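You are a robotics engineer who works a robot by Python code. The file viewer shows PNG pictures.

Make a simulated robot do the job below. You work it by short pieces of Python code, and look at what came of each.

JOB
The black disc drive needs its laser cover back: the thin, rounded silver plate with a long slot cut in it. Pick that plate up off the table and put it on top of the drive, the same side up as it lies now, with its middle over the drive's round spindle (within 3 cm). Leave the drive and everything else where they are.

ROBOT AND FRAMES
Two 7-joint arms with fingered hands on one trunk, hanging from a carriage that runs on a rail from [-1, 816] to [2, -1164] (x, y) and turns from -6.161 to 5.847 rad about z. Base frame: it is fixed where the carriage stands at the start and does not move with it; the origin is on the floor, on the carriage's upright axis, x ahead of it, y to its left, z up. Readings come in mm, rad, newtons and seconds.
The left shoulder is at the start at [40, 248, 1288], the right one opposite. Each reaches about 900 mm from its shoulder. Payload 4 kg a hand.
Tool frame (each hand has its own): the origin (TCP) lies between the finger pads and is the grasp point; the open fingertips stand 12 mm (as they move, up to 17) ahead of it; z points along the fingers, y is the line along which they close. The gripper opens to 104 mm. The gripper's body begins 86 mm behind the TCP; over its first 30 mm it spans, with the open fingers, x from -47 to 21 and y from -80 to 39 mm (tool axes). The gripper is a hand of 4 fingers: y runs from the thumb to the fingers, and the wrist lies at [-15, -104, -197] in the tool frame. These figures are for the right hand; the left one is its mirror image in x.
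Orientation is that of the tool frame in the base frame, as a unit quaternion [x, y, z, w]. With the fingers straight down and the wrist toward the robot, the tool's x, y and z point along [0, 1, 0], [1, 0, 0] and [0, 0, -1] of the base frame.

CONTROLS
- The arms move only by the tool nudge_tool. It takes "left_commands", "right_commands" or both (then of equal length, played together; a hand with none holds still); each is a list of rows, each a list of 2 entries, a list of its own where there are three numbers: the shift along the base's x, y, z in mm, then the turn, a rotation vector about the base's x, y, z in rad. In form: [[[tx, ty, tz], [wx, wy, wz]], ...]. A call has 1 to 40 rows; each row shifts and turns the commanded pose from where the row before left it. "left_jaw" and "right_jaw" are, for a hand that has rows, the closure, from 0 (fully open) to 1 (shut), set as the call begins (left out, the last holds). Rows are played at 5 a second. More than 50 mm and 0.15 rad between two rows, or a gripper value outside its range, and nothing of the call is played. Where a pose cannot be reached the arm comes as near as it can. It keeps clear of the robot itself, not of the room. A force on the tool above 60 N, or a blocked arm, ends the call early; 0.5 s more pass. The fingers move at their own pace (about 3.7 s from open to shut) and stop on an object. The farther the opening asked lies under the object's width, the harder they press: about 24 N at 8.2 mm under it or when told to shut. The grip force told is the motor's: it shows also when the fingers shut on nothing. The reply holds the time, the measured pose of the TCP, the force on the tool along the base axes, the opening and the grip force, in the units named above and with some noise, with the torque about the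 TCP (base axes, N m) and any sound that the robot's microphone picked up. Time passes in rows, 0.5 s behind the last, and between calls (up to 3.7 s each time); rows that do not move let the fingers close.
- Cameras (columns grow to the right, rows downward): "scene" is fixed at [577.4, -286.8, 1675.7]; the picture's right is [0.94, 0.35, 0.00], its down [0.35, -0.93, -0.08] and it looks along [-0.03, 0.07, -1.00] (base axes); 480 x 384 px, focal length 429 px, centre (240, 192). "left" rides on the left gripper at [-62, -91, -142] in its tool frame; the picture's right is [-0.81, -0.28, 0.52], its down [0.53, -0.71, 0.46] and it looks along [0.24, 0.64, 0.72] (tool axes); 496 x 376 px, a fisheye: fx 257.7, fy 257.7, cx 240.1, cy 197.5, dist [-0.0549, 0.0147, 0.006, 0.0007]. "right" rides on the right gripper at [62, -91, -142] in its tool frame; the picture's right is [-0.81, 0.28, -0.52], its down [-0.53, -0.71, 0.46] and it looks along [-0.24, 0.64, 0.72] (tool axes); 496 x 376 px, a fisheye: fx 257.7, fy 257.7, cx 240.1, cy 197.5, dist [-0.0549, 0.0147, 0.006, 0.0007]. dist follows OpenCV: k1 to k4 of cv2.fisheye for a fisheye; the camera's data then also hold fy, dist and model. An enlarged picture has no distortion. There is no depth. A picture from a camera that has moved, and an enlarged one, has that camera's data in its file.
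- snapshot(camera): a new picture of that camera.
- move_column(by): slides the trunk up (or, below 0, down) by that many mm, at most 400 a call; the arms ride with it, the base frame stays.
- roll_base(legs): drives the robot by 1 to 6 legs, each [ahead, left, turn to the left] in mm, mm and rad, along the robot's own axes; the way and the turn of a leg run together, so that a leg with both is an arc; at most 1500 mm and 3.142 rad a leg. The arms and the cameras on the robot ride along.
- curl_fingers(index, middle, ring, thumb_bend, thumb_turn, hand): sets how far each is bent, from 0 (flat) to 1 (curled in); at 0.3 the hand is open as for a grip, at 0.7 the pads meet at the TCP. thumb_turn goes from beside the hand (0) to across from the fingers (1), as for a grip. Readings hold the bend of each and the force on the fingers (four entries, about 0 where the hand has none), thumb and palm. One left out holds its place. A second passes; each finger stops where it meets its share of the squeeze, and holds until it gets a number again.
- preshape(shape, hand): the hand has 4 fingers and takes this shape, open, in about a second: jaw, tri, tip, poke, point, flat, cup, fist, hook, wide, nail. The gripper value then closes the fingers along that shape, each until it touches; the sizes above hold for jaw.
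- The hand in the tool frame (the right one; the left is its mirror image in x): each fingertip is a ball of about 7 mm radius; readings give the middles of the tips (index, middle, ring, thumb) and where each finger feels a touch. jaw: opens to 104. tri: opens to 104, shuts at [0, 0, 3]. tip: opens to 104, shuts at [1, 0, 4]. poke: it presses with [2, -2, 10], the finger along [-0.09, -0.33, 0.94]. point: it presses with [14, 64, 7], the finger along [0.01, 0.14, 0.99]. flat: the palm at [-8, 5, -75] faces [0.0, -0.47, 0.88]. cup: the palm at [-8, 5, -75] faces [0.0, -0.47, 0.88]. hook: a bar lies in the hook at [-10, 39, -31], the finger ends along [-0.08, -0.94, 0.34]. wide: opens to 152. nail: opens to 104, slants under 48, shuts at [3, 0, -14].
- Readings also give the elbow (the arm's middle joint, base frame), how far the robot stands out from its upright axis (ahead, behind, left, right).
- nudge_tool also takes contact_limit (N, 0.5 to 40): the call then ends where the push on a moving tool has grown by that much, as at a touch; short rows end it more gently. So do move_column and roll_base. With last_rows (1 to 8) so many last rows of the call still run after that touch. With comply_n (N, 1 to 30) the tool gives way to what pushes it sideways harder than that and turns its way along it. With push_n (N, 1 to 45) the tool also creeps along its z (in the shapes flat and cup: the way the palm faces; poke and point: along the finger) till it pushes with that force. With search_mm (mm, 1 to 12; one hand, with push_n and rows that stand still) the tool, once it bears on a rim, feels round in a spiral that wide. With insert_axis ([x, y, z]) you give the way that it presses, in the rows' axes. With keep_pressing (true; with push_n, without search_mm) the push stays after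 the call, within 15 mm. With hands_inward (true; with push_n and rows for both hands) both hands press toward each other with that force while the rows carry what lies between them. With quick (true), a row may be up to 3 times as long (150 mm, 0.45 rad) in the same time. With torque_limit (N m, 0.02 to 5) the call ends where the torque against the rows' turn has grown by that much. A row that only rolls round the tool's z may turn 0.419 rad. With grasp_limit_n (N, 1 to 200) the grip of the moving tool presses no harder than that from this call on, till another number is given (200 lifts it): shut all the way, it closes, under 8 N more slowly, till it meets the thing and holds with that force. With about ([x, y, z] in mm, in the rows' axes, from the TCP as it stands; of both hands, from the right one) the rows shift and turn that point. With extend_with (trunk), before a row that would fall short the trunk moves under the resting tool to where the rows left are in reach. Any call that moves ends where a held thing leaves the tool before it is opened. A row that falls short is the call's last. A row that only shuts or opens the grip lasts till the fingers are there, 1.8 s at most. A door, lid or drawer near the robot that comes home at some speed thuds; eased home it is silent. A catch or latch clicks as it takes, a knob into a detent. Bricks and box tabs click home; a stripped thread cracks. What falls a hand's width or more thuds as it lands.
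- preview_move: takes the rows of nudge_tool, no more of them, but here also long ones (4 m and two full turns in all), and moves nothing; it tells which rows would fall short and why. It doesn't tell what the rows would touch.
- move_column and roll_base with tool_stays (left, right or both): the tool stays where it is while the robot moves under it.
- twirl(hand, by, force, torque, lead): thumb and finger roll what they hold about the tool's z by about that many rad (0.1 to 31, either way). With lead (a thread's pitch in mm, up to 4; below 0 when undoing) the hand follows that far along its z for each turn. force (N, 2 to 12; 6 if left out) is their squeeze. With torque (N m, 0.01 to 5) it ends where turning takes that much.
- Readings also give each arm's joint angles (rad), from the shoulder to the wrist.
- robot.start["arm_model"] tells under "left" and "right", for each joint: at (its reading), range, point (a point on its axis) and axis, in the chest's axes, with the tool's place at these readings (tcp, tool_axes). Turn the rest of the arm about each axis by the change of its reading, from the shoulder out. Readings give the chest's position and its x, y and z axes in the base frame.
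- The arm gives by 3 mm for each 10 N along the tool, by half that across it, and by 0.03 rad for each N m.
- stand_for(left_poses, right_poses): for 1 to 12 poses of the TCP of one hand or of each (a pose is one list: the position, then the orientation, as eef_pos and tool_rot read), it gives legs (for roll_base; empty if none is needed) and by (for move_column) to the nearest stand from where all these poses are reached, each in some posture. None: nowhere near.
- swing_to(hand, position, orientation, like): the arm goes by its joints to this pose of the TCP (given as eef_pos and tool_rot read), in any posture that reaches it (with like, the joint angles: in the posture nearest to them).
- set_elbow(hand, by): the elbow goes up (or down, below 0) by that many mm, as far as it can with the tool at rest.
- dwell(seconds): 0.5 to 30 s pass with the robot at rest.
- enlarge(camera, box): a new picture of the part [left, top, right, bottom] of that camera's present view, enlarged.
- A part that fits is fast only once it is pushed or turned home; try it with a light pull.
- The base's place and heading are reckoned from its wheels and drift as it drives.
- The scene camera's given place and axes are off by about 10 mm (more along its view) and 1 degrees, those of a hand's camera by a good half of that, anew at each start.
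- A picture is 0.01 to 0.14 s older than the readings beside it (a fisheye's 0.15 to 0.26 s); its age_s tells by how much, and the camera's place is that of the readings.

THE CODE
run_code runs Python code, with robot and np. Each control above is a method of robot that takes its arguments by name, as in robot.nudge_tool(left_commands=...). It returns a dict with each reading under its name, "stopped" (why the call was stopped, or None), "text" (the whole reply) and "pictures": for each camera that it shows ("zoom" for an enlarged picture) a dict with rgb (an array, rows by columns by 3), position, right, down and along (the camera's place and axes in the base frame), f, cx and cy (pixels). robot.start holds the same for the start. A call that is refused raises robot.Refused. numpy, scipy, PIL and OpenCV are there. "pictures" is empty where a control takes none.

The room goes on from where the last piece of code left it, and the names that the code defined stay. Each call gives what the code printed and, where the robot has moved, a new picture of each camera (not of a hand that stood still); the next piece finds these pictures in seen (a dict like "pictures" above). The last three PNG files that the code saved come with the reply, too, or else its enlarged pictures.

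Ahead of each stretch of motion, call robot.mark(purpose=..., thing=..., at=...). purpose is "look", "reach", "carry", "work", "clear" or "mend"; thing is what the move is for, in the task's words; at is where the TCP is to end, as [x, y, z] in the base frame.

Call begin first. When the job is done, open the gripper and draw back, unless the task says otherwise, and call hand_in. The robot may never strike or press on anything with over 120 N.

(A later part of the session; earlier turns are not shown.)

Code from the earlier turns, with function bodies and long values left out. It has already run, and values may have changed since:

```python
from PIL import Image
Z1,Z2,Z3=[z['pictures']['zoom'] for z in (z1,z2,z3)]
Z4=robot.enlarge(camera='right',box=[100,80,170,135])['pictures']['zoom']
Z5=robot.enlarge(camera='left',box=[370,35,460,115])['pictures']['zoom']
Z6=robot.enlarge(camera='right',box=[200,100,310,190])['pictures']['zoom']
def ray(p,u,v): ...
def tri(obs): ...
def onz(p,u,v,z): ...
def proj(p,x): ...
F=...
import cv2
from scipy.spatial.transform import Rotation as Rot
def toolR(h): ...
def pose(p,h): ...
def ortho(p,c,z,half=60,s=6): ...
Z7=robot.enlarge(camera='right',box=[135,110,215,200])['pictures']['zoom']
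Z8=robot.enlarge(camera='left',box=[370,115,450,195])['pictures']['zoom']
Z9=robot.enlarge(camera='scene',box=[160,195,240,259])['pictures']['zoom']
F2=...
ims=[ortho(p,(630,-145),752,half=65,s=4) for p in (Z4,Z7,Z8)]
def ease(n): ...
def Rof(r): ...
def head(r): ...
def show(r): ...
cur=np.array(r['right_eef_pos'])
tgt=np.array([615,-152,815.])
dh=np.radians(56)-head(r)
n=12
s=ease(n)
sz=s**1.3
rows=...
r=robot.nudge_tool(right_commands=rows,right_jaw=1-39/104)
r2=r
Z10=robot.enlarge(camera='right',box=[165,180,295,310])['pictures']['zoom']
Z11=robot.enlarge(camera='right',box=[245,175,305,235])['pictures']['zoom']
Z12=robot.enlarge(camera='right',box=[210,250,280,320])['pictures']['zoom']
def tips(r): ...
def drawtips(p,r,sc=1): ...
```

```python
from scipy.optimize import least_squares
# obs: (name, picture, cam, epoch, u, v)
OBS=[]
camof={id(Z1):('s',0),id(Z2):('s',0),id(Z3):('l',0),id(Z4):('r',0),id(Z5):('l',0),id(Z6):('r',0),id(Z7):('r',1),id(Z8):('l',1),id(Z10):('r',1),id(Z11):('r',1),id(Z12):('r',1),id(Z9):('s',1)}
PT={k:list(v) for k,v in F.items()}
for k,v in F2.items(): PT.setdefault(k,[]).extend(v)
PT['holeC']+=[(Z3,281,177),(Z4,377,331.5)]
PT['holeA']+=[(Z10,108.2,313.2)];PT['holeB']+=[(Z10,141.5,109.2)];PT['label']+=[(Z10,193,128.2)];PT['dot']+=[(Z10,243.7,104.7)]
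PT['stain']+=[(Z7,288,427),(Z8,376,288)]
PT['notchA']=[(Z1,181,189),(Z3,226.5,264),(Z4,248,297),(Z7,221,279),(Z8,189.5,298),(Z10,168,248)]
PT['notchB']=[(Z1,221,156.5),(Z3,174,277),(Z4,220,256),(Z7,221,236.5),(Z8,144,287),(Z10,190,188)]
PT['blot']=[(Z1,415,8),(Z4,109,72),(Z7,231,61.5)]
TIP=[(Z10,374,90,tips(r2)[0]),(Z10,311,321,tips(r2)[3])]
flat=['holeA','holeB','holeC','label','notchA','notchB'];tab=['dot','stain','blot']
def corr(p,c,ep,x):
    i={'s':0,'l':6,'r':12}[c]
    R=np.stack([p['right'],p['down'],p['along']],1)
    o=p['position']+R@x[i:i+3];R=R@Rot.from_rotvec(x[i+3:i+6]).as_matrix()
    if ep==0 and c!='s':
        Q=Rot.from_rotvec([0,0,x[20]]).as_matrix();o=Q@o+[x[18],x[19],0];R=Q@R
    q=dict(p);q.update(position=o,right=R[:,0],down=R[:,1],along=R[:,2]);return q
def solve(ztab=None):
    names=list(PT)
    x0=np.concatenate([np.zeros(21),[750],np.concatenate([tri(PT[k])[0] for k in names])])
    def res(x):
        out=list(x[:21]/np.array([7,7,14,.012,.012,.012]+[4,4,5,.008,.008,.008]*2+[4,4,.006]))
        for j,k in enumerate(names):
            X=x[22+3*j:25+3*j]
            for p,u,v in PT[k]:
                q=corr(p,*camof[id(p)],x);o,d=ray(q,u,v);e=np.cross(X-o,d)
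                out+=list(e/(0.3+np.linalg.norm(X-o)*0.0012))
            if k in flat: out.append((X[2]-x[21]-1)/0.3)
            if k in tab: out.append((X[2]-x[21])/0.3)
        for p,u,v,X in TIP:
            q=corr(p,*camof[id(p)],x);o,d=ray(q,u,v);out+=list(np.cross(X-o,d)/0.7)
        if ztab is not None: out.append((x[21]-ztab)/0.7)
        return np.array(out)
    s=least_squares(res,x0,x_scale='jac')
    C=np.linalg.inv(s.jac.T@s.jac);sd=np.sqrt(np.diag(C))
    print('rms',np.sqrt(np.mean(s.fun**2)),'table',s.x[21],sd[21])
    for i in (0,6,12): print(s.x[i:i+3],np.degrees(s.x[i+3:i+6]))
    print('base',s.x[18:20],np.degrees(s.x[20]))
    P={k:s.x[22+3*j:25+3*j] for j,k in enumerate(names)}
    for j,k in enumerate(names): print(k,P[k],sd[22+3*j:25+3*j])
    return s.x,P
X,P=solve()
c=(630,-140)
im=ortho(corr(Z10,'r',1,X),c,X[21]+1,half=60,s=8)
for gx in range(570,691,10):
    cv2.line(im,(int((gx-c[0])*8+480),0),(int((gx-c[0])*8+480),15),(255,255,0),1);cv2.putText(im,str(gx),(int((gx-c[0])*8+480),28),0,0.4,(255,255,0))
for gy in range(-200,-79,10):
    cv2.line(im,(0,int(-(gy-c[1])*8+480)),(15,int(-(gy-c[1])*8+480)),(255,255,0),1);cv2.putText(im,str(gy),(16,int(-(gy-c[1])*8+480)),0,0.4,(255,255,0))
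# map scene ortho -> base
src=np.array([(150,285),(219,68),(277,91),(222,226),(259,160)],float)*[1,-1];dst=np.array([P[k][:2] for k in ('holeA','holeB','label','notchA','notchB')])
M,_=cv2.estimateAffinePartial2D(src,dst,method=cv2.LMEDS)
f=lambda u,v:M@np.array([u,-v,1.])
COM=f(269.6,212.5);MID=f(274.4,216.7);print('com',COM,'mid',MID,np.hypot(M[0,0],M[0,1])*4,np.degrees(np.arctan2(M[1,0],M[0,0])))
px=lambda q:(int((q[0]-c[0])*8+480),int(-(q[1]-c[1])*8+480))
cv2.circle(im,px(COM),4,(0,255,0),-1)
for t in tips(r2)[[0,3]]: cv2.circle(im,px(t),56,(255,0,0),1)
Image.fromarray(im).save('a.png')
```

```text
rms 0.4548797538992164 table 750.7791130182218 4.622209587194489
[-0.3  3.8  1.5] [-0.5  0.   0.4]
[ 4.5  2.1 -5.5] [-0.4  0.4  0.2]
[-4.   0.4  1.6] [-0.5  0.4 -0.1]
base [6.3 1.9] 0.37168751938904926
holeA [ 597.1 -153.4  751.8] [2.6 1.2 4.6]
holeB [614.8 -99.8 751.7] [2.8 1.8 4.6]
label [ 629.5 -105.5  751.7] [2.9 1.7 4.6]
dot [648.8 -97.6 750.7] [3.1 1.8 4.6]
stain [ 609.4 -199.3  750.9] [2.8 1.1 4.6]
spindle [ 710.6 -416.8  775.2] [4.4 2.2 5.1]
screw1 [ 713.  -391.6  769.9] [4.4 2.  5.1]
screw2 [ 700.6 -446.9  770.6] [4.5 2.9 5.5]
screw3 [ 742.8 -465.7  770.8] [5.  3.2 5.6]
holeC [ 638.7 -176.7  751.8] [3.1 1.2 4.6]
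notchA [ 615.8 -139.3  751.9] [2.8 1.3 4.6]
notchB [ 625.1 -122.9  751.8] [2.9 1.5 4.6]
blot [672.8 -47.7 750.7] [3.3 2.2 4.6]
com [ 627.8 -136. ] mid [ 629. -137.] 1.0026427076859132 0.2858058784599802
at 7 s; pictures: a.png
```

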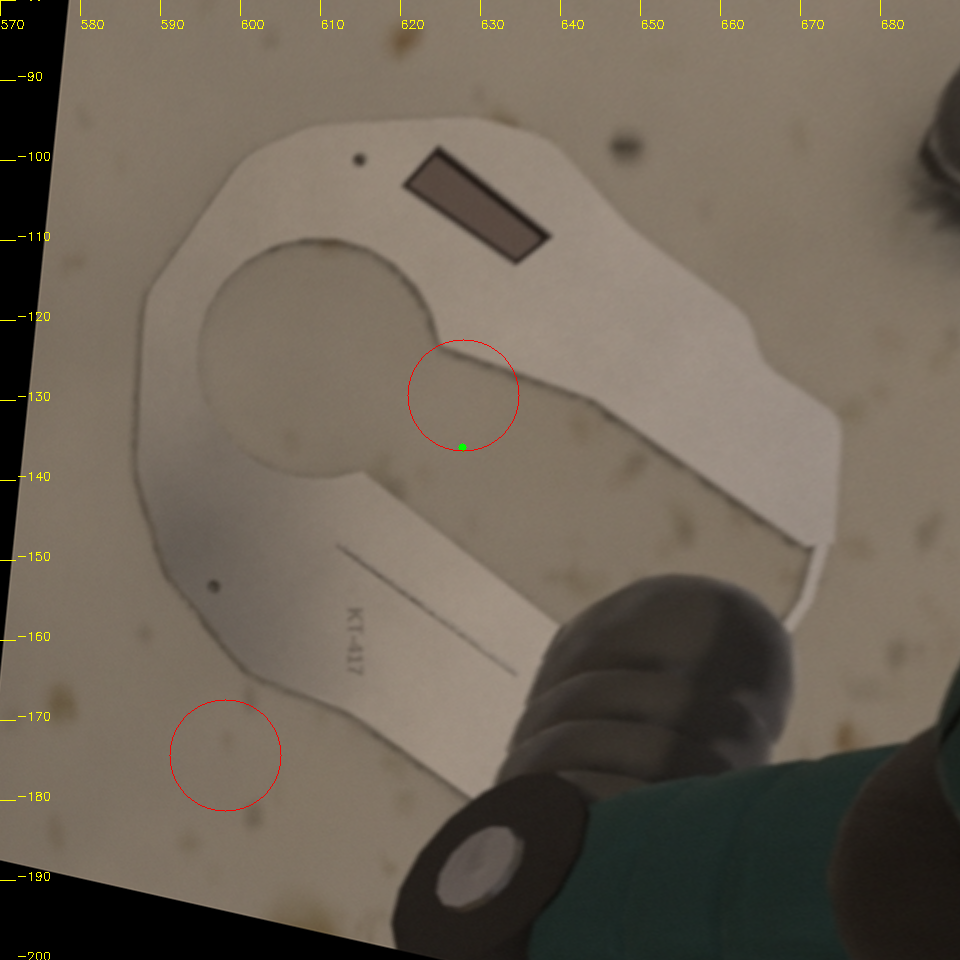

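```python
def go(r,tgt,n,dh=0,**kw):
    d=np.array(tgt,float)-np.array(r['right_eef_pos']);s=np.diff(ease(n))
    return robot.nudge_tool(right_commands=[[list(map(float,d*k)),[0,0,float(dh*k)]] for k in s],**kw)
robot.mark(purpose='reach',thing='laser cover plate',at=[616.5,-157,744])
r=go(r,[616.5,-157.2,759],5,right_jaw=1-35.8/104);show(r);r3=r
Z13=robot.enlarge(camera='right',box=[160,150,320,310])['pictures']['zoom']
Image.fromarray(drawtips(corr(Z13,'r',1,X),r3,2)).save('a.png')
for k in P: print(k,proj(corr(Z13,'r',1,X),P[k])*2)
```

```text
stopped: None
t: 8.7
right_eef_pos: [616.7, -156.9, 758.9]
right_tool_rot: [0.295, 0.956, 0.0, -0.001]
right_wrist_force: [0.0, 0.5, -0.4]
right_moment: [-0.02, -0.04, -0.03]
right_width: 35.8
right_grip_force: 0.0
right_shape: nail
right_bend: [0.67, 0.93, 0.95, 0.47, 1.0]
right_finger forces: [0.1, 0.0, 0.0, 0.0, 0.1, 0.1]
right_fingertips: [[1.7, 25.5, -14.2], [-8.8, -4.3, -46.4], [-25.1, -7.5, -56.3], [0.7, -25.6, -14.8]]
right_joint angles: [0.354, 0.742, -0.717, 1.456, 0.787, -0.691, 0.044]
right_elbow: [371.4, -520.0, 1059.1]
right joints allow a turn about the tool's z of: [2.793, -1.571]
trunk travel left (down, up): [-410.0, 353.0]
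robot x, y, heading: [4.1, -224.2, 0.574]
chest position: [-0.4, -224.4, 1288.0]
holeA [364.8 533.3]
holeB [400.9 164.4]
label [494.7 206.3]
dot [580.5 173.5]
stain [532.2 915.9]
spindle [2301.8 3414.8]
screw1 [2027.3 2844.9]
screw2 [2493.3 4227.7]
screw3 [2680.1 3898.4]
holeC [675.7 683.2]
notchA [468.3 421.7]
notchB [497.1 311.9]
blot [616.2 -54.1]
at 9 s; pictures: scene, right, a.png
```

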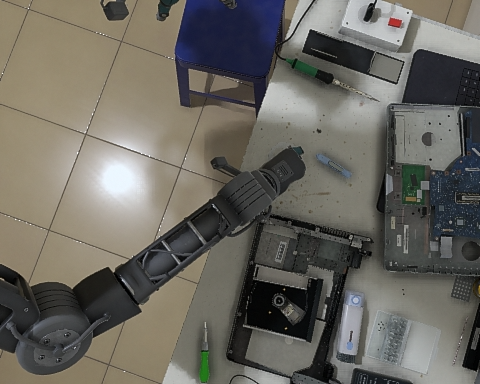

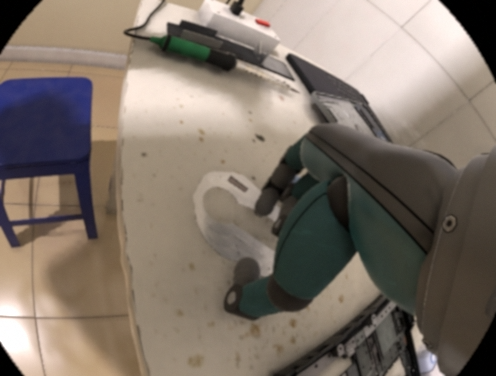

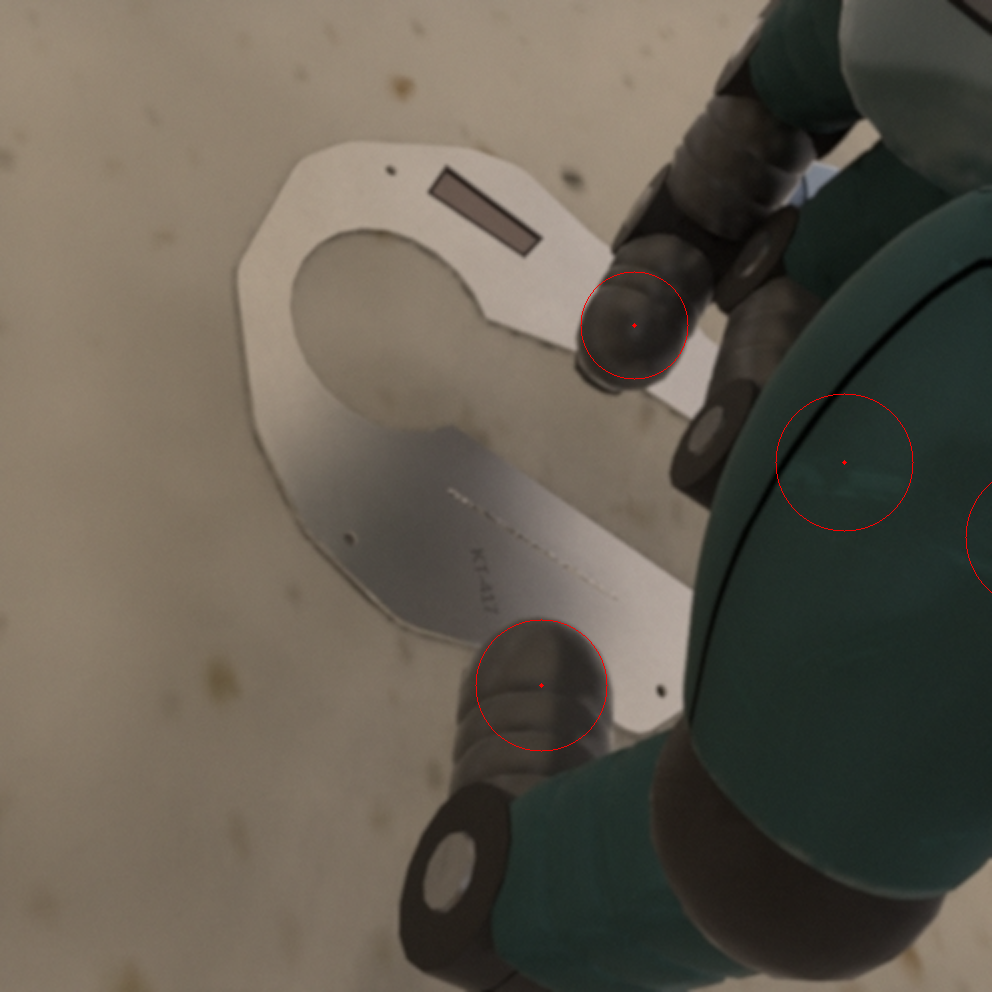

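```python
camof[id(Z13)]=('r',1)
for k,(u,v) in {'holeA':(349,539),'holeB':(391,170.5),'label':(485,211.5),'dot':(572,179),'holeC':(661,691),'notchA':(451,426),'notchB':(486,317)}.items(): PT[k].append((Z13,u/2,v/2))
TIP+=[(Z13,632/2,331/2,tips(r3)[0]),(Z13,541/2,684/2,tips(r3)[3])]
X,P=solve()
def plan_view(Z,r):
    global COM,MID
    im=ortho(corr(Z,'r',1,X),c,X[21]+1,half=60,s=8)
    for gx in range(570,691,10):
        cv2.line(im,(int((gx-c[0])*8+480),0),(int((gx-c[0])*8+480),15),(255,255,0),1);cv2.putText(im,str(gx),(int((gx-c[0])*8+480),28),0,0.4,(255,255,0))
    for gy in range(-200,-79,10):
        cv2.line(im,(0,int(-(gy-c[1])*8+480)),(15,int(-(gy-c[1])*8+480)),(255,255,0),1);cv2.putText(im,str(gy),(16,int(-(gy-c[1])*8+480)),0,0.4,(255,255,0))
    dst=np.array([P[k][:2] for k in ('holeA','holeB','label','notchA','notchB')])
    M,_=cv2.estimateAffinePartial2D(src,dst,method=cv2.LMEDS)
    f=lambda u,v:M@np.array([u,-v,1.])
    COM=f(269.6,212.5);MID=f(274.4,216.7);print('com',COM,'mid',MID)
    cv2.circle(im,px(COM),4,(0,255,0),-1)
    T=tips(r)[[0,3]]
    for t in T: cv2.circle(im,px(t),56,(255,0,0),1)
    cv2.line(im,px(T[0]),px(T[1]),(255,0,0),1)
    Image.fromarray(im).save('a.png')
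plan_view(Z13,r3)
```

```text
rms 0.49742732940700096 table 745.9187288759325 2.330841762093097
[-0.3  3.8 -3.9] [-0.5  0.1  0.7]
[ 3.4  1.8 -5.6] [-0.5  0.3  0.6]
[-3.1 -1.1  1.4] [-1.   0.2  0.2]
base [4.6 1.9] 0.357221709115257
holeA [ 598.3 -152.4  747. ] [1.7 0.8 2.3]
holeB [616.6 -98.  746.9] [1.7 1.1 2.3]
label [ 631.5 -103.9  746.9] [1.8 1.1 2.3]
dot [651.1 -95.9 745.8] [1.9 1.1 2.3]
stain [ 610.5 -198.7  746. ] [1.9 0.8 2.3]
spindle [ 712.1 -419.4  769. ] [3.3 1.6 3. ]
screw1 [ 714.6 -393.9  763.7] [3.2 1.5 3. ]
screw2 [ 701.8 -449.7  764.6] [3.4 2.4 3.7]
screw3 [ 744.6 -469.   764.6] [3.8 2.6 3.8]
holeC [ 640.1 -176.4  746.9] [2.  0.8 2.3]
notchA [ 617.2 -138.1  747. ] [1.8 0.9 2.3]
notchB [ 626.9 -121.5  746.9] [1.8 1.  2.3]
blot [675.2 -45.9 745.9] [2.1 1.5 2.3]
com [ 629.5 -134.8] mid [ 630.7 -135.9]
at 9 s; pictures: a.png
```

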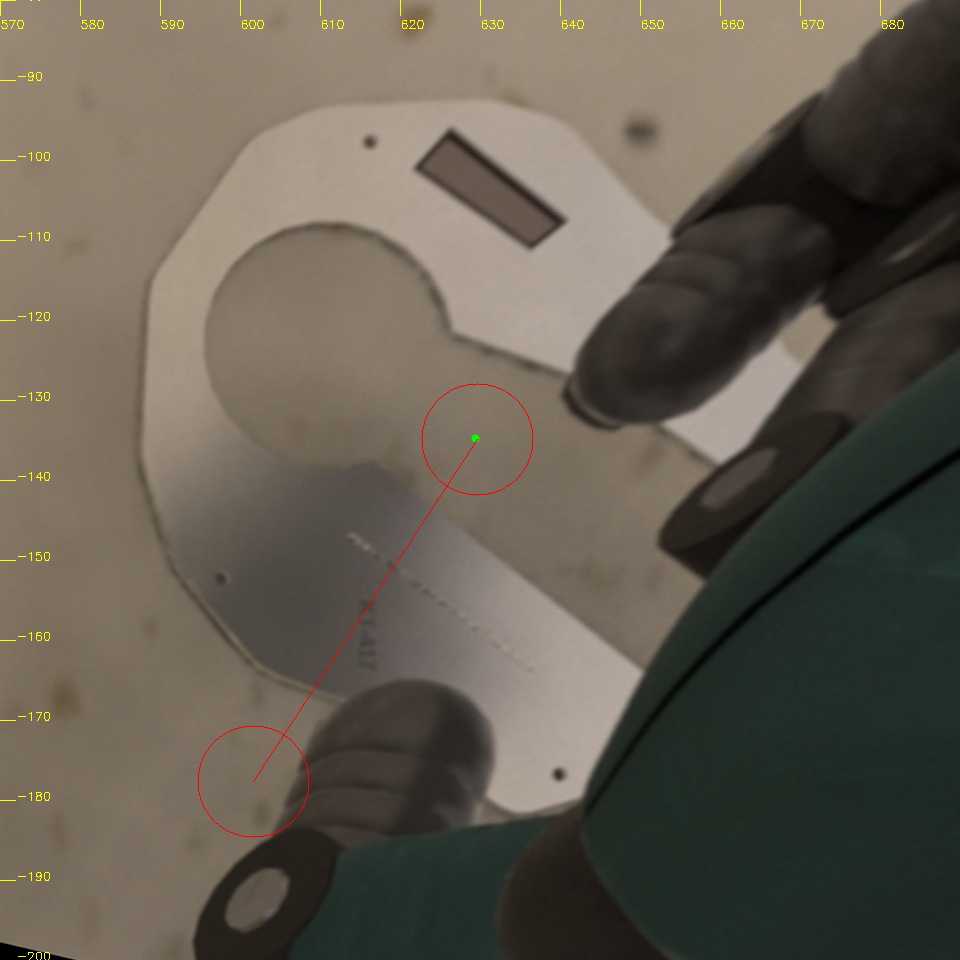

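```python
rows=[[[0.5,0.8,-5],[0,0,0]],[[0.4,0.7,-5],[0,0,0]],[[0,0,-4],[0,0,0]]]+[[[0,0,-1.5],[0,0,0]]]*9
r=robot.nudge_tool(right_commands=rows,contact_limit=2.5);show(r);r4=r
Z14=robot.enlarge(camera='right',box=[170,145,320,295])['pictures']['zoom']
Image.fromarray(drawtips(corr(Z14,'r',1,X),r4,2)).save('a.png')
```

```text
stopped: stopped in row 7 (right hand): the force on the tool changed by as much as was asked; the commanded pose now lies on the row's line, as far along as the tool got
t: 10.7
right_eef_pos: [620.5, -156.2, 744.1]
right_tool_rot: [0.295, 0.956, 0.0, -0.001]
right_wrist_force: [-0.3, 0.5, 1.3]
right_moment: [0.03, -0.02, -0.02]
right_width: 35.8
right_grip_force: 0.0
right_shape: nail
right_bend: [0.68, 0.93, 0.95, 0.47, 1.0]
right_finger forces: [1.3, 0.0, 0.0, 0.1, 0.0, 0.0]
right_fingertips: [[1.7, 25.5, -14.2], [-8.8, -4.3, -46.4], [-25.1, -7.5, -56.3], [0.7, -25.6, -14.8]]
right_touch: [[4.5, 21.0, -6.3], -, -, -]
right_joint angles: [0.361, 0.714, -0.73, 1.398, 0.794, -0.66, 0.014]
right_elbow: [372.3, -514.4, 1055.0]
right joints allow a turn about the tool's z of: [2.618, -1.571]
trunk travel left (down, up): [-410.0, 353.0]
robot x, y, heading: [4.1, -224.2, 0.574]
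chest position: [-0.3, -224.4, 1288.0]
stopped in row 7 (right hand): the force on the tool changed by as much as was asked; the commanded pose now lies on the row's line, as far along as the tool got
at 11 s; pictures: scene, right, a.png
```

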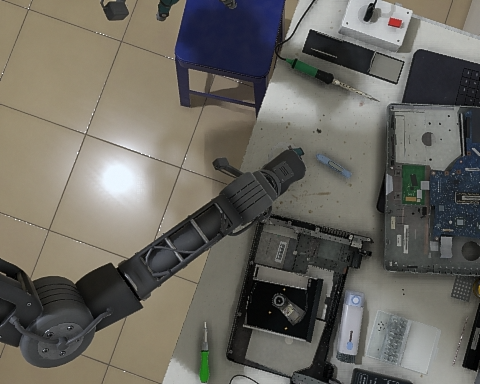

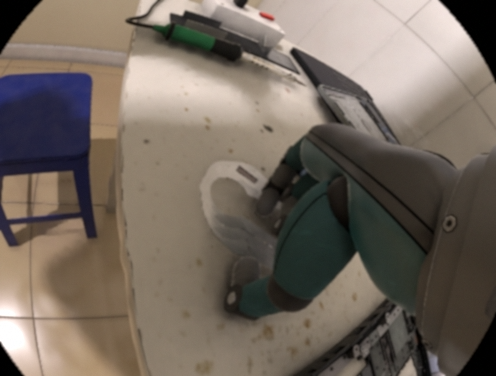

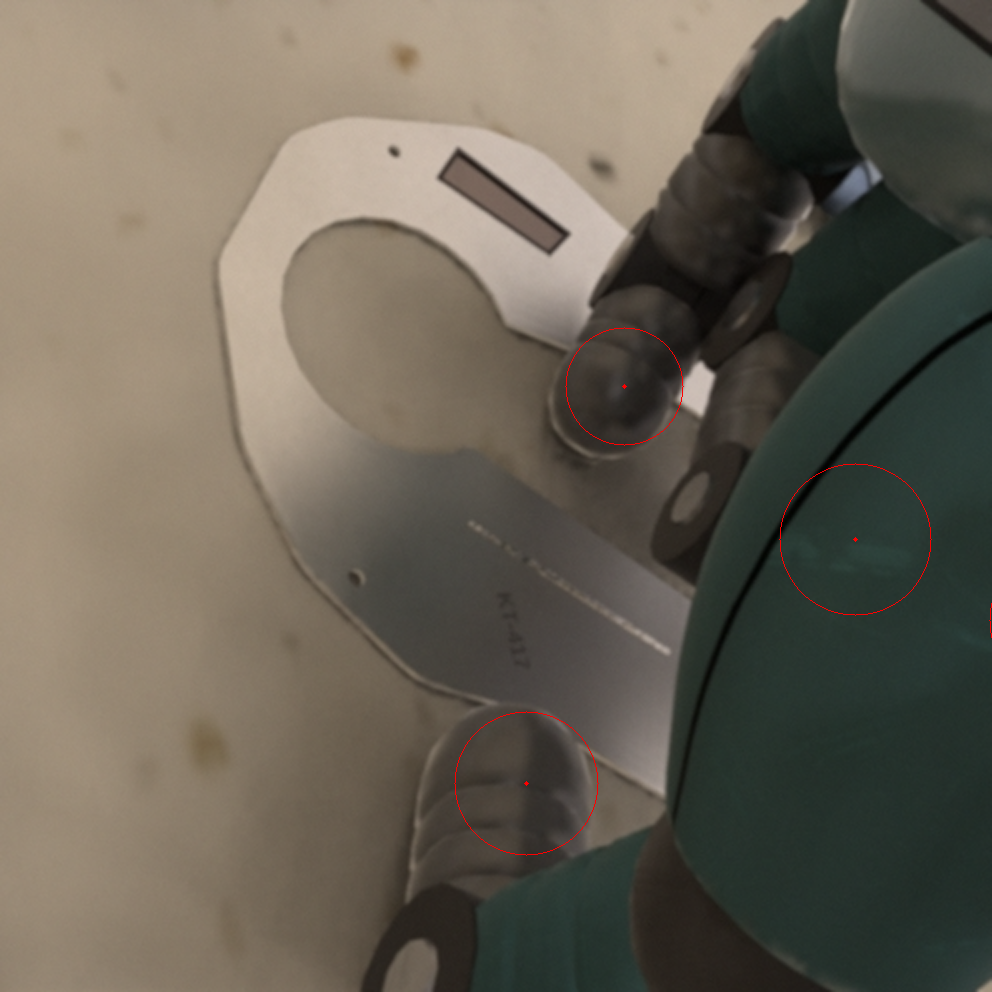

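```python
camof[id(Z14)]=('r',1)
for k,(u,v) in {'holeA':(357,577),'holeB':(394,151),'label':(504,201.5),'dot':(601,166),'notchA':(473,451),'notchB':(505,324)}.items(): PT[k].append((Z14,u/2,v/2))
TIP+=[(Z14,611/2,392/2,tips(r4)[0]),(Z14,514/2,776/2,tips(r4)[3])]
X,P=solve(750.3)
plan_view(Z14,r4)
for Z,rr in ((Z10,r2),(Z13,r3),(Z14,r4)): print(Rof(rr).T@(Z['position']-rr['right_eef_pos']))
q=corr(Z14,'r',1,X)
print(onz(q,611/2,392/2,758.3),onz(q,514/2,776/2,758.9),tips(r4)[[0,3]])
```

```text
rms 0.5552361320240706 table 750.3101408698943 0.6594785475558015
[-0.9  3.8 -1.4] [-0.5 -0.   0.7]
[ 3.6  1.6 -7. ] [-0.4  0.4  0.5]
[-2.7 -1.   0.1] [-0.9  0.2  0.2]
base [5.4 1.7] 0.3291554365954619
holeA [ 596.4 -153.3  751.4] [0.7 0.4 0.7]
holeB [614.5 -99.5 751.3] [0.7 0.6 0.7]
label [ 629.3 -105.4  751.3] [0.7 0.5 0.7]
dot [648.7 -97.5 750.3] [0.8 0.6 0.7]
stain [ 608.3 -199.4  750.4] [0.9 0.6 0.7]
spindle [ 709.  -418.4  773.5] [2.5 1.5 2.3]
screw1 [ 711.5 -393.1  768.2] [2.4 1.4 2.2]
screw2 [ 698.8 -448.6  769. ] [2.7 2.3 3.1]
screw3 [ 741.2 -467.7  769.1] [3.  2.5 3.3]
holeC [ 637.5 -177.2  751.3] [0.9 0.5 0.7]
notchA [ 615.1 -139.3  751.4] [0.7 0.5 0.7]
notchB [ 624.7 -122.8  751.3] [0.7 0.5 0.7]
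blot [672.7 -47.7 750.3] [1.1 1.  0.7]
com [ 627.2 -136. ] mid [ 628.4 -137.1]
[  62.1  -90.3 -141.8]
[  62.1  -91.3 -142.5]
[  63.9  -91.8 -142. ]
[ 632.  -134.7  758.3] [ 604.7 -176.3  758.9] [[ 633.5 -134.2  758.3]
 [ 605.5 -177.   758.9]]
at 11 s; pictures: a.png
```

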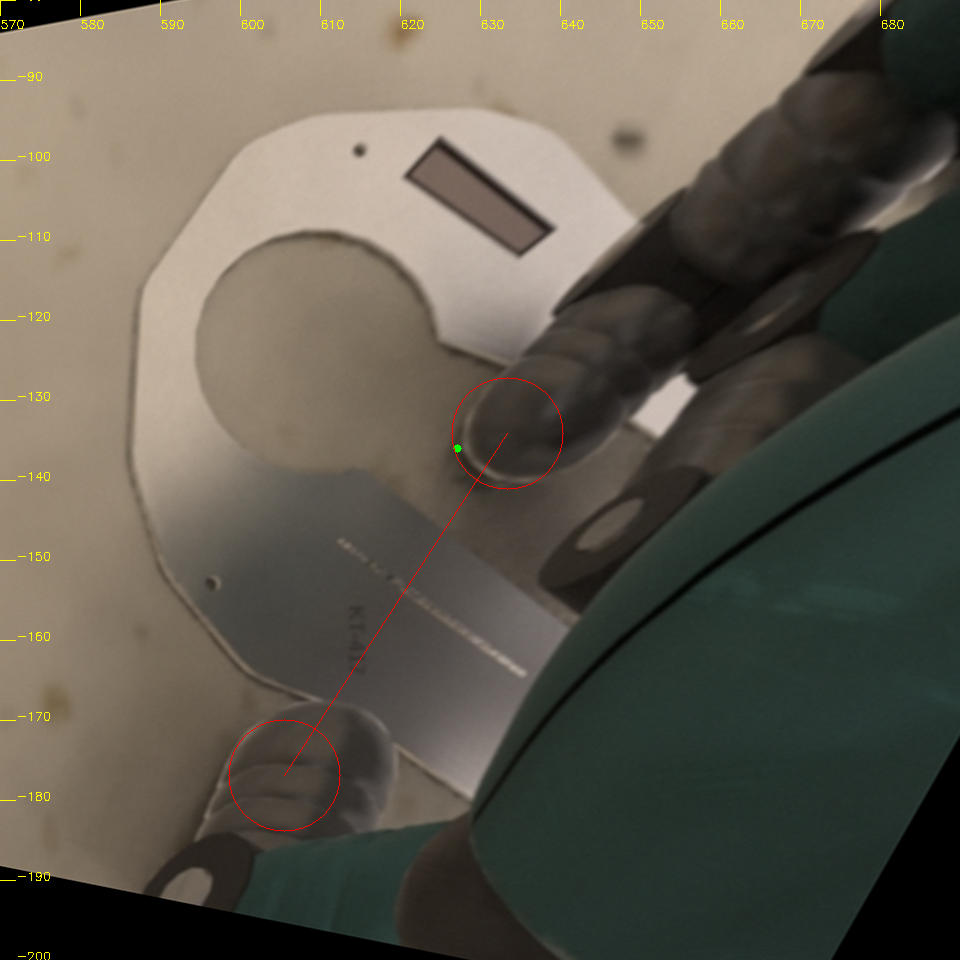

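```python
still=[[0,0,0],[0,0,0]]
r=robot.nudge_tool(right_commands=[still]*2,push_n=3);show(r)
r=robot.nudge_tool(right_commands=[still]*5,push_n=3,right_jaw=1,grasp_limit_n=5);show(r);r5=r
Z15=robot.enlarge(camera='right',box=[170,145,320,295])['pictures']['zoom']
Image.fromarray(drawtips(corr(Z15,'r',1,X),r5,2)).save('a.png')
```

```text
stopped: None
t: 11.4
right_eef_pos: [620.5, -156.4, 743.9]
right_tool_rot: [0.295, 0.956, 0.001, -0.001]
right_wrist_force: [0.3, -0.2, 3.1]
right_mean force: [-0.4, -0.15, 1.53]
right_moment: [0.05, -0.03, -0.03]
right_width: 36.3
right_grip_force: 0.1
right_shape: nail
right_bend: [0.68, 0.93, 0.95, 0.47, 1.0]
right_finger forces: [2.7, 0.0, 0.0, 0.0, 0.1, 0.0]
right_fingertips: [[1.7, 25.5, -14.2], [-8.8, -4.3, -46.4], [-25.1, -7.5, -56.3], [0.7, -25.6, -14.8]]
right_touch: [[5.0, 20.8, -7.2], -, -, -]
right_joint angles: [0.36, 0.714, -0.73, 1.398, 0.792, -0.656, 0.014]
right_elbow: [372.3, -514.4, 1055.0]
right joints allow a turn about the tool's z of: [2.618, -1.396]
trunk travel left (down, up): [-410.0, 353.0]
robot x, y, heading: [4.1, -224.2, 0.574]
chest position: [-0.2, -224.4, 1288.1]
stopped: None
t: 13.6
right_eef_pos: [620.4, -156.6, 744.0]
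right_tool_rot: [0.295, 0.956, 0.0, -0.001]
right_wrist_force: [-0.6, -1.0, 3.4]
right_mean force: [-0.49, -0.28, 3.79]
right_moment: [-0.01, 0.05, 0.02]
right_width: 21.1
right_grip_force: 5.2
right_shape: nail
right_bend: [0.72, 0.99, 1.0, 0.5, 1.0]
right_finger forces: [6.4, 0.0, 0.0, 0.0, 5.7, 0.0]
right_fingertips: [[2.5, 17.2, -14.1], [-9.3, -2.7, -55.6], [-25.2, -6.0, -64.5], [1.8, -20.1, -13.7]]
right_touch: [[1.0, 13.1, -7.0], -, -, [0.2, -13.3, -7.7]]
right_joint angles: [0.36, 0.714, -0.73, 1.398, 0.794, -0.66, 0.014]
right_elbow: [372.3, -514.4, 1055.0]
right joints allow a turn about the tool's z of: [2.618, -1.396]
trunk travel left (down, up): [-410.0, 353.0]
robot x, y, heading: [4.1, -224.2, 0.574]
chest position: [-0.2, -224.4, 1288.0]
at 14 s; pictures: scene, right, a.png
```

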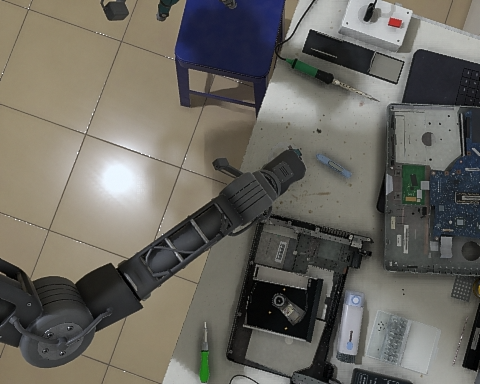

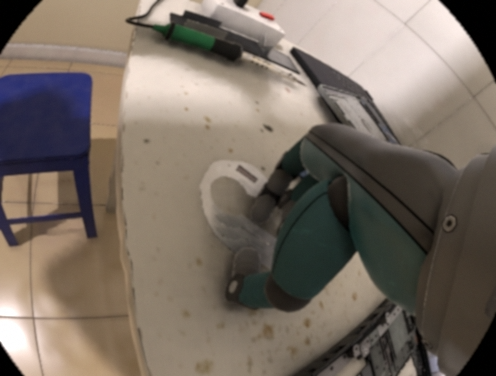

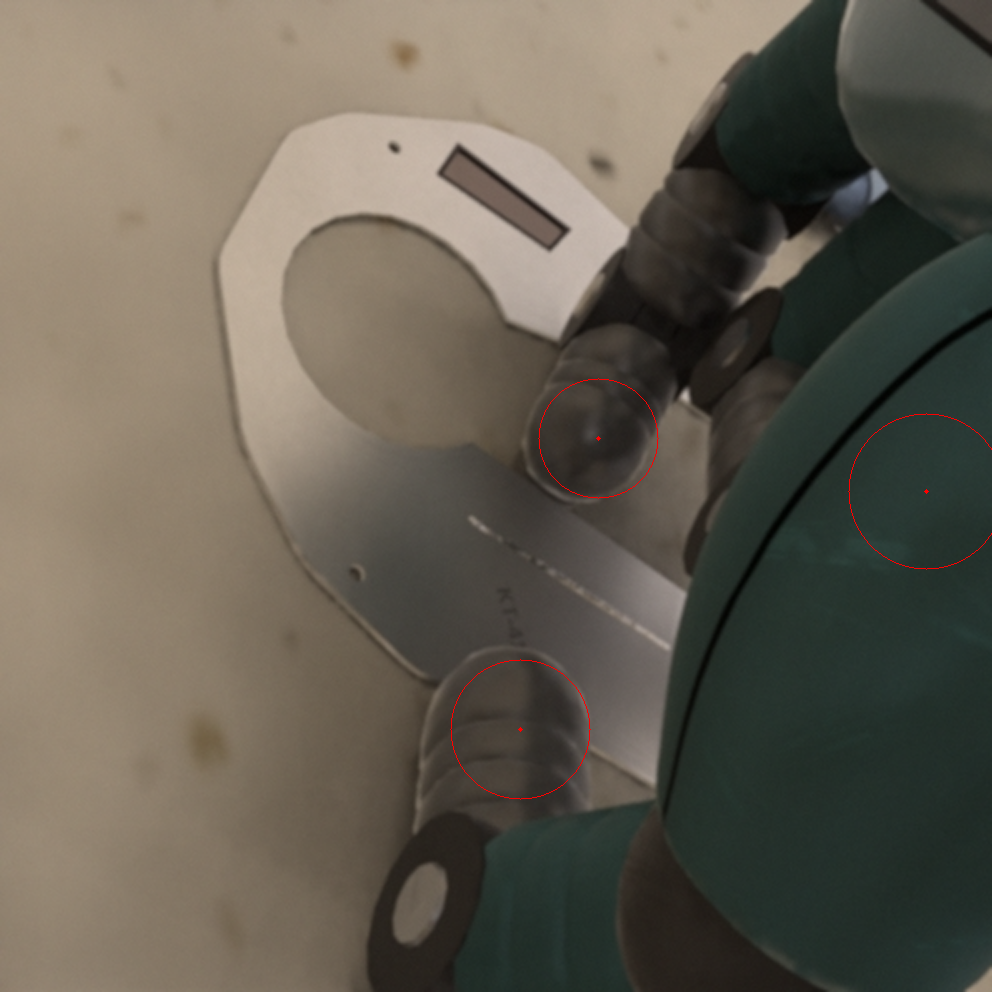

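```python
robot.mark(purpose='carry',thing='laser cover plate',at=[703,-439,770])
r=robot.nudge_tool(right_commands=[[[0,0,d],[0,0,0]] for d in (4,8,8,8,8,4)]);show(r);r6=r
Z16=robot.enlarge(camera='right',box=[170,145,320,295])['pictures']['zoom']
Image.fromarray(drawtips(corr(Z16,'r',1,X),r6,2)).save('a.png')
Z17=robot.enlarge(camera='scene',box=[242,272,322,336])['pictures']['zoom']
Image.fromarray(cv2.resize(Z17['rgb'],None,fx=2,fy=2,interpolation=cv2.INTER_CUBIC)).save('b.png')
Image.fromarray(cv2.resize((255*(Z5['rgb'][200:420,20:370]/255.)**0.6).astype(np.uint8),None,fx=3,fy=3,interpolation=cv2.INTER_CUBIC)).save('c.png')
```

```text
stopped: None
t: 15.2
right_eef_pos: [618.6, -155.5, 784.1]
right_tool_rot: [0.295, 0.956, 0.0, -0.001]
right_wrist_force: [0.8, -0.4, -0.6]
right_moment: [0.01, 0.03, 0.01]
right_width: 20.7
right_grip_force: 5.2
right_shape: nail
right_bend: [0.72, 0.99, 1.0, 0.5, 1.0]
right_finger forces: [4.2, 0.0, 0.0, 0.1, 4.1, 0.0]
right_fingertips: [[2.7, 17.4, -13.4], [-8.5, -3.0, -57.4], [-25.0, -5.6, -63.5], [1.8, -20.1, -13.7]]
right_touch: [[0.0, 12.8, -7.4], -, -, [0.0, -15.0, -6.5]]
right_joint angles: [0.36, 0.768, -0.7, 1.518, 0.789, -0.742, 0.07]
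right_elbow: [374.6, -531.2, 1066.5]
right joints allow a turn about the tool's z of: [2.967, -1.92]
trunk travel left (down, up): [-410.0, 353.0]
robot x, y, heading: [4.1, -224.2, 0.574]
chest position: [-0.3, -224.4, 1288.0]
at 15 s; pictures: scene, right, a.png, b.png, c.png
```

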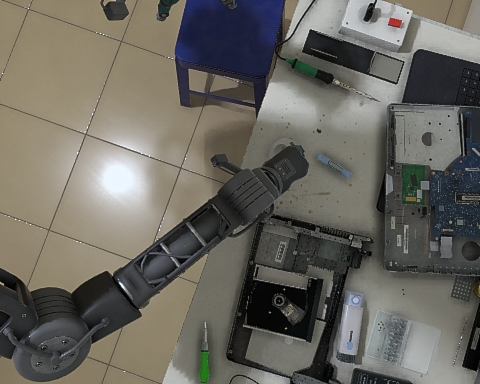

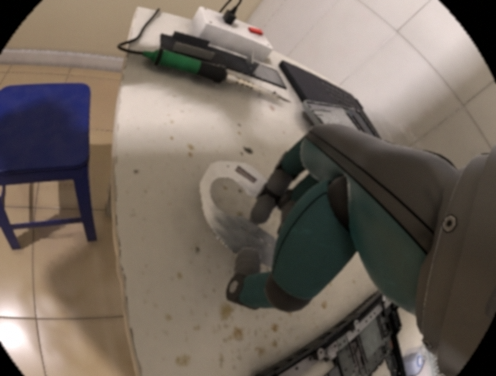

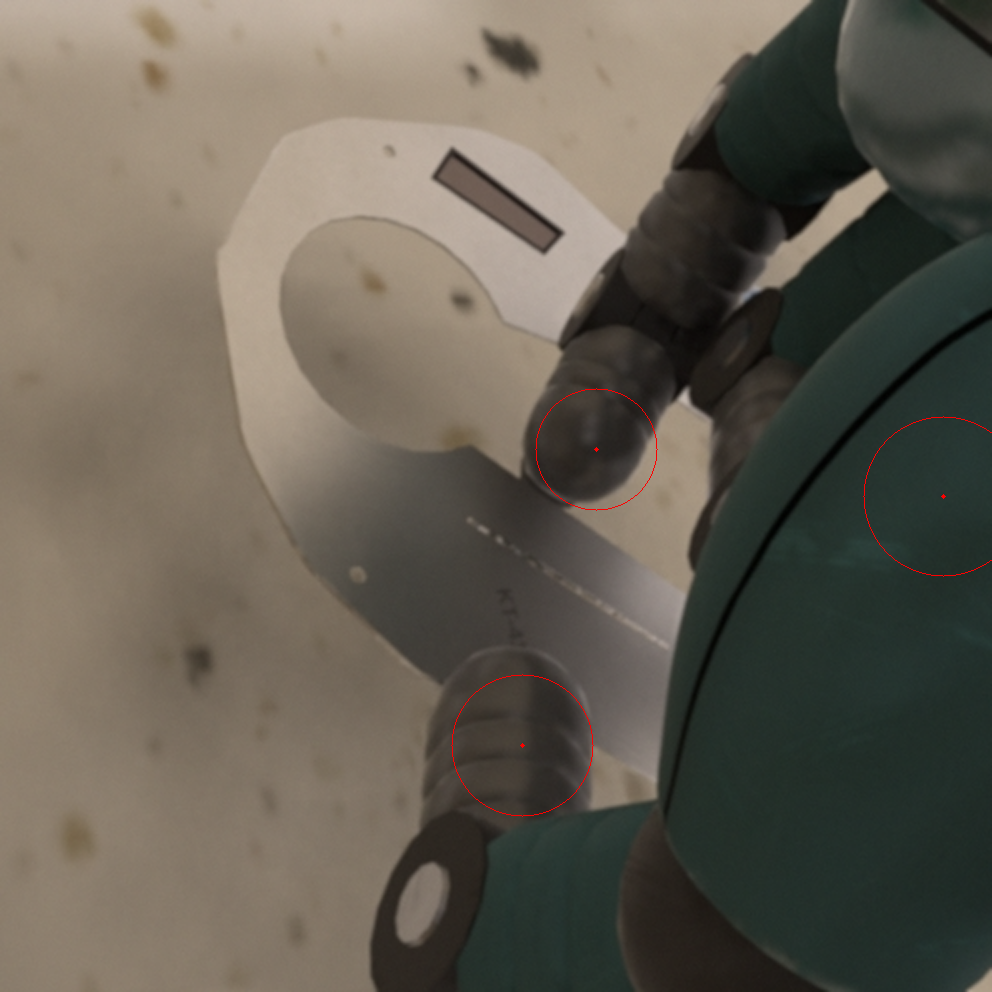

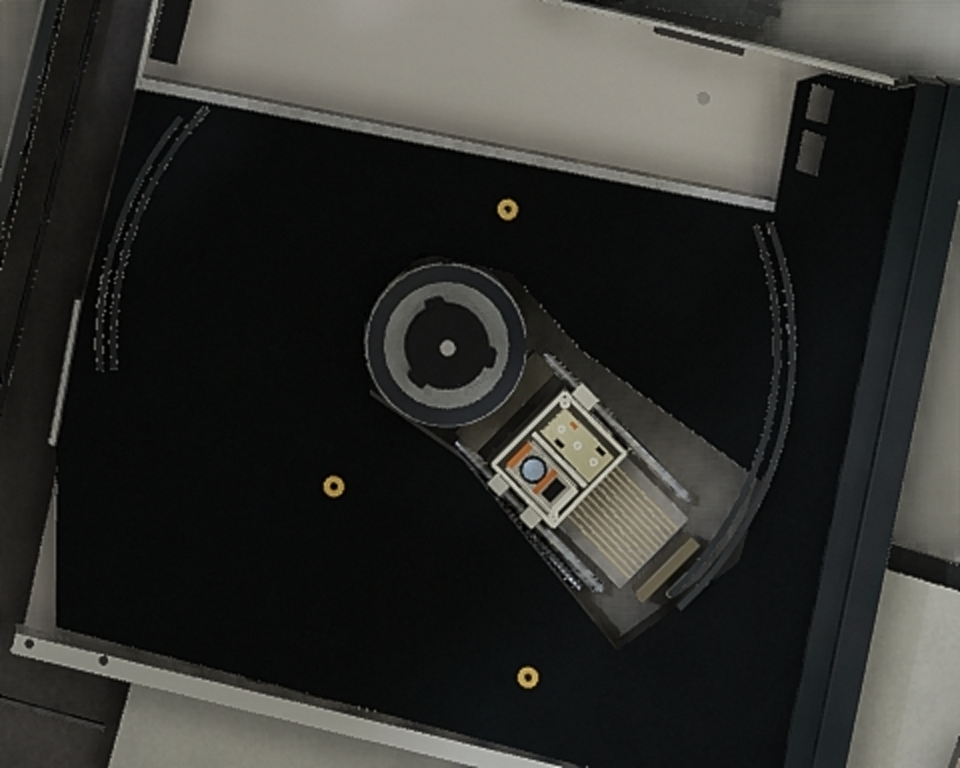

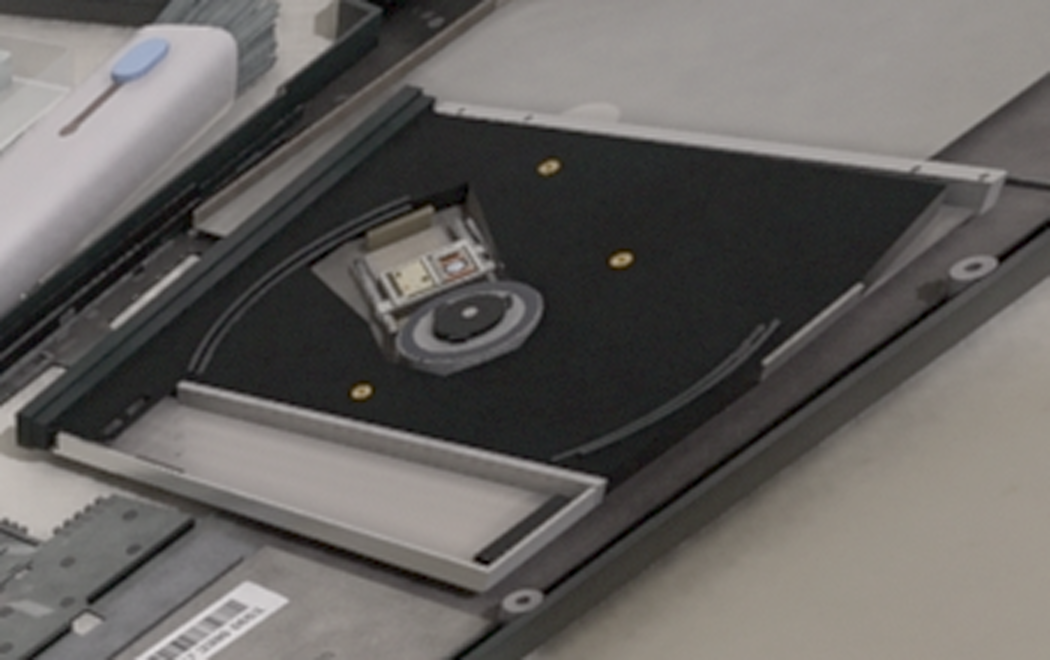

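```python
robot.mark(purpose='carry',thing='laser cover plate',at=[716,-446,763])
cur=np.array(r['right_eef_pos']);tgt=np.array([715.7,-445.7,785.]);n=17
t=np.linspace(0,1,n+1);s=ease(n)
path=cur+np.outer(s,tgt-cur);path[:,2]+=32*np.sin(np.pi*t)
dh=np.radians(5.7)
rows=[[list(map(float,path[i+1]-path[i])),[0,0,float(dh*(s[i+1]-s[i]))]] for i in range(n)]
pv=robot.preview_move(right_commands=rows+[[[0,0,-28],[0,0,0]]])['text'];print(pv)
if pv.startswith('every row'):
    r=robot.nudge_tool(right_commands=rows);show(r);r7=r
    Z18=robot.enlarge(camera='right',box=[160,145,320,305])['pictures']['zoom']
    q=corr(Z18,'r',1,X)
    im=drawtips(q,r7,2)
    for k in ('spindle','screw1','screw2','screw3'):
        u=proj(q,P[k])*2;print(k,u);cv2.circle(im,(int(u[0]),int(u[1])),4,(0,255,0),1)
    Image.fromarray(im).save('a.png')
```

```text
every row is in reach
right fingertips at the last pose, as now bent (base frame): [[721.0, -429.0, 769.0], [723.0, -452.0, 813.0], [736.0, -462.0, 820.0], [705.0, -462.0, 770.0]]
stopped: None
t: 18.8
right_eef_pos: [715.1, -446.2, 783.6]
right_tool_rot: [0.247, 0.969, -0.001, 0.002]
right_wrist_force: [0.2, -0.4, -0.1]
right_moment: [0.03, 0.0, 0.03]
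right_width: 20.7
right_grip_force: 5.4
right_shape: nail
right_bend: [0.72, 0.99, 1.0, 0.5, 1.0]
right_finger forces: [4.3, 0.0, 0.0, 0.0, 4.1, 0.0]
right_fingertips: [[2.7, 17.4, -13.4], [-8.5, -3.0, -57.4], [-25.0, -5.6, -63.5], [1.8, -20.1, -13.7]]
right_touch: [[-0.4, 13.0, -7.5], -, -, [1.0, -14.0, -7.1]]
right_joint angles: [0.155, 1.066, -0.393, 1.093, 1.822, -0.775, -1.127]
right_elbow: [364.4, -614.7, 1127.8]
right joints allow a turn about the tool's z of: [0.349, -0.698]
trunk travel left (down, up): [-410.0, 353.0]
robot x, y, heading: [4.1, -224.2, 0.574]
chest position: [-0.3, -224.4, 1288.0]
spindle [408.2 395.8]
screw1 [385.3 254.4]
screw2 [349.7 623.3]
screw3 [645.9 763.3]
at 19 s; pictures: scene, right, a.png
```

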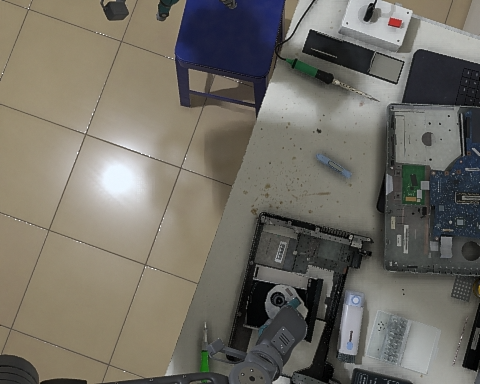

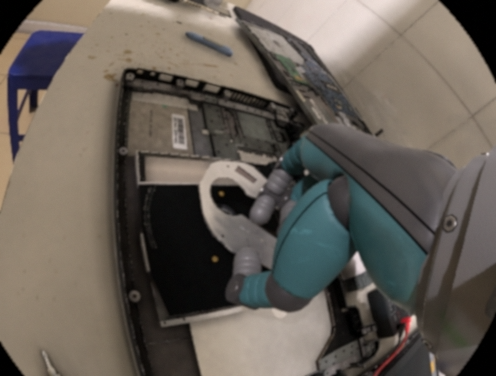

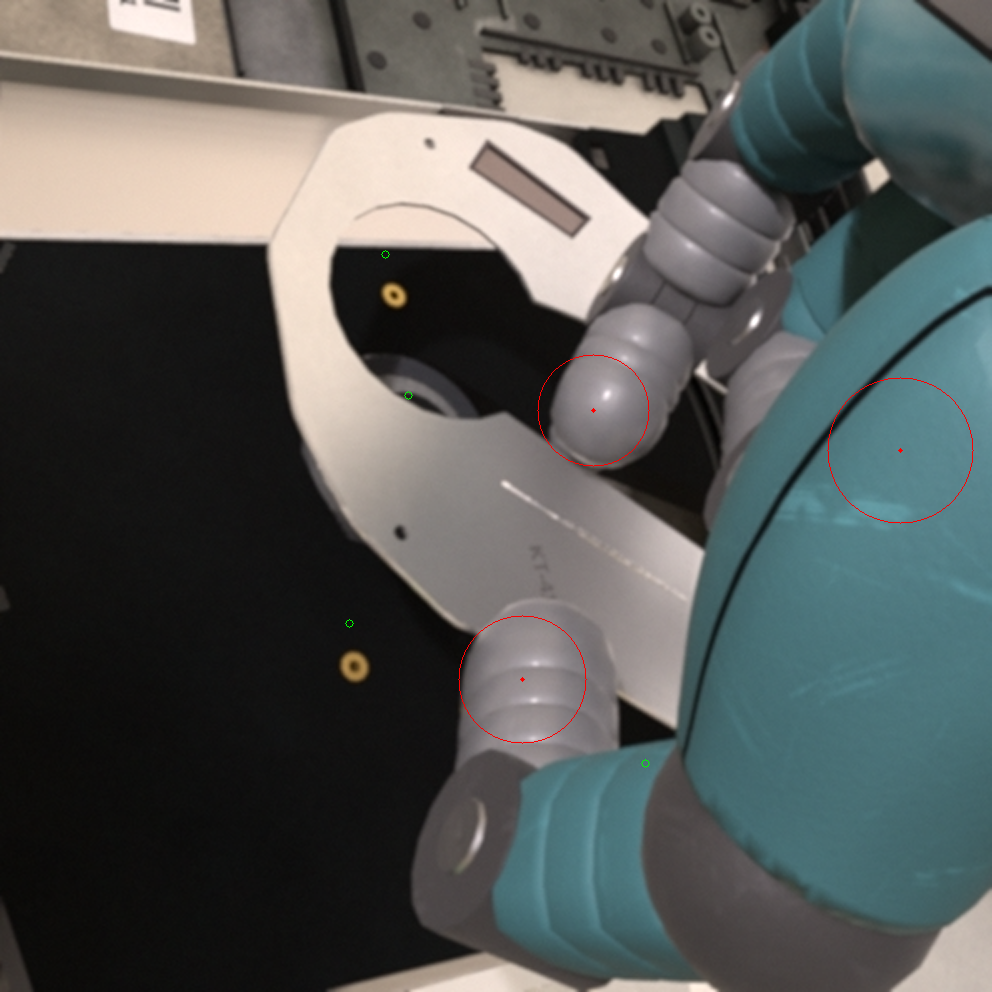

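```python
Z19=robot.enlarge(camera='scene',box=[242,272,322,336])['pictures']['zoom']
Image.fromarray(cv2.resize(Z19['rgb'],None,fx=2,fy=2,interpolation=cv2.INTER_CUBIC)).save('b.png')
for z in (764,768.5):
    a1=onz(q,394/2,295/2,z);a2=onz(q,354.5/2,666.5/2,z);print(z,a1,a2,np.linalg.norm(a1-a2))
print(np.linalg.norm(P['holeA']-P['holeB']),np.linalg.norm(P['screw1']-P['screw2']))
zp=783.6+7.3
hA=onz(q,400/2,532.5/2,zp);hB=onz(q,430/2,143/2,zp-0.7);print(hA,hB,np.linalg.norm(hA-hB))
```

```text
764 [ 714.7 -397.3  764. ] [ 701.5 -452.7  764. ] 56.967550540470626
768.5 [ 711.9 -400.   768.5] [ 699.1 -453.9  768.5] 55.38050250876596
56.80600601421194 56.898713794740736
[ 694.7 -444.5  790.9] [ 707.4 -388.4  790.2] 57.461357166549206
at 19 s; pictures: b.png
```

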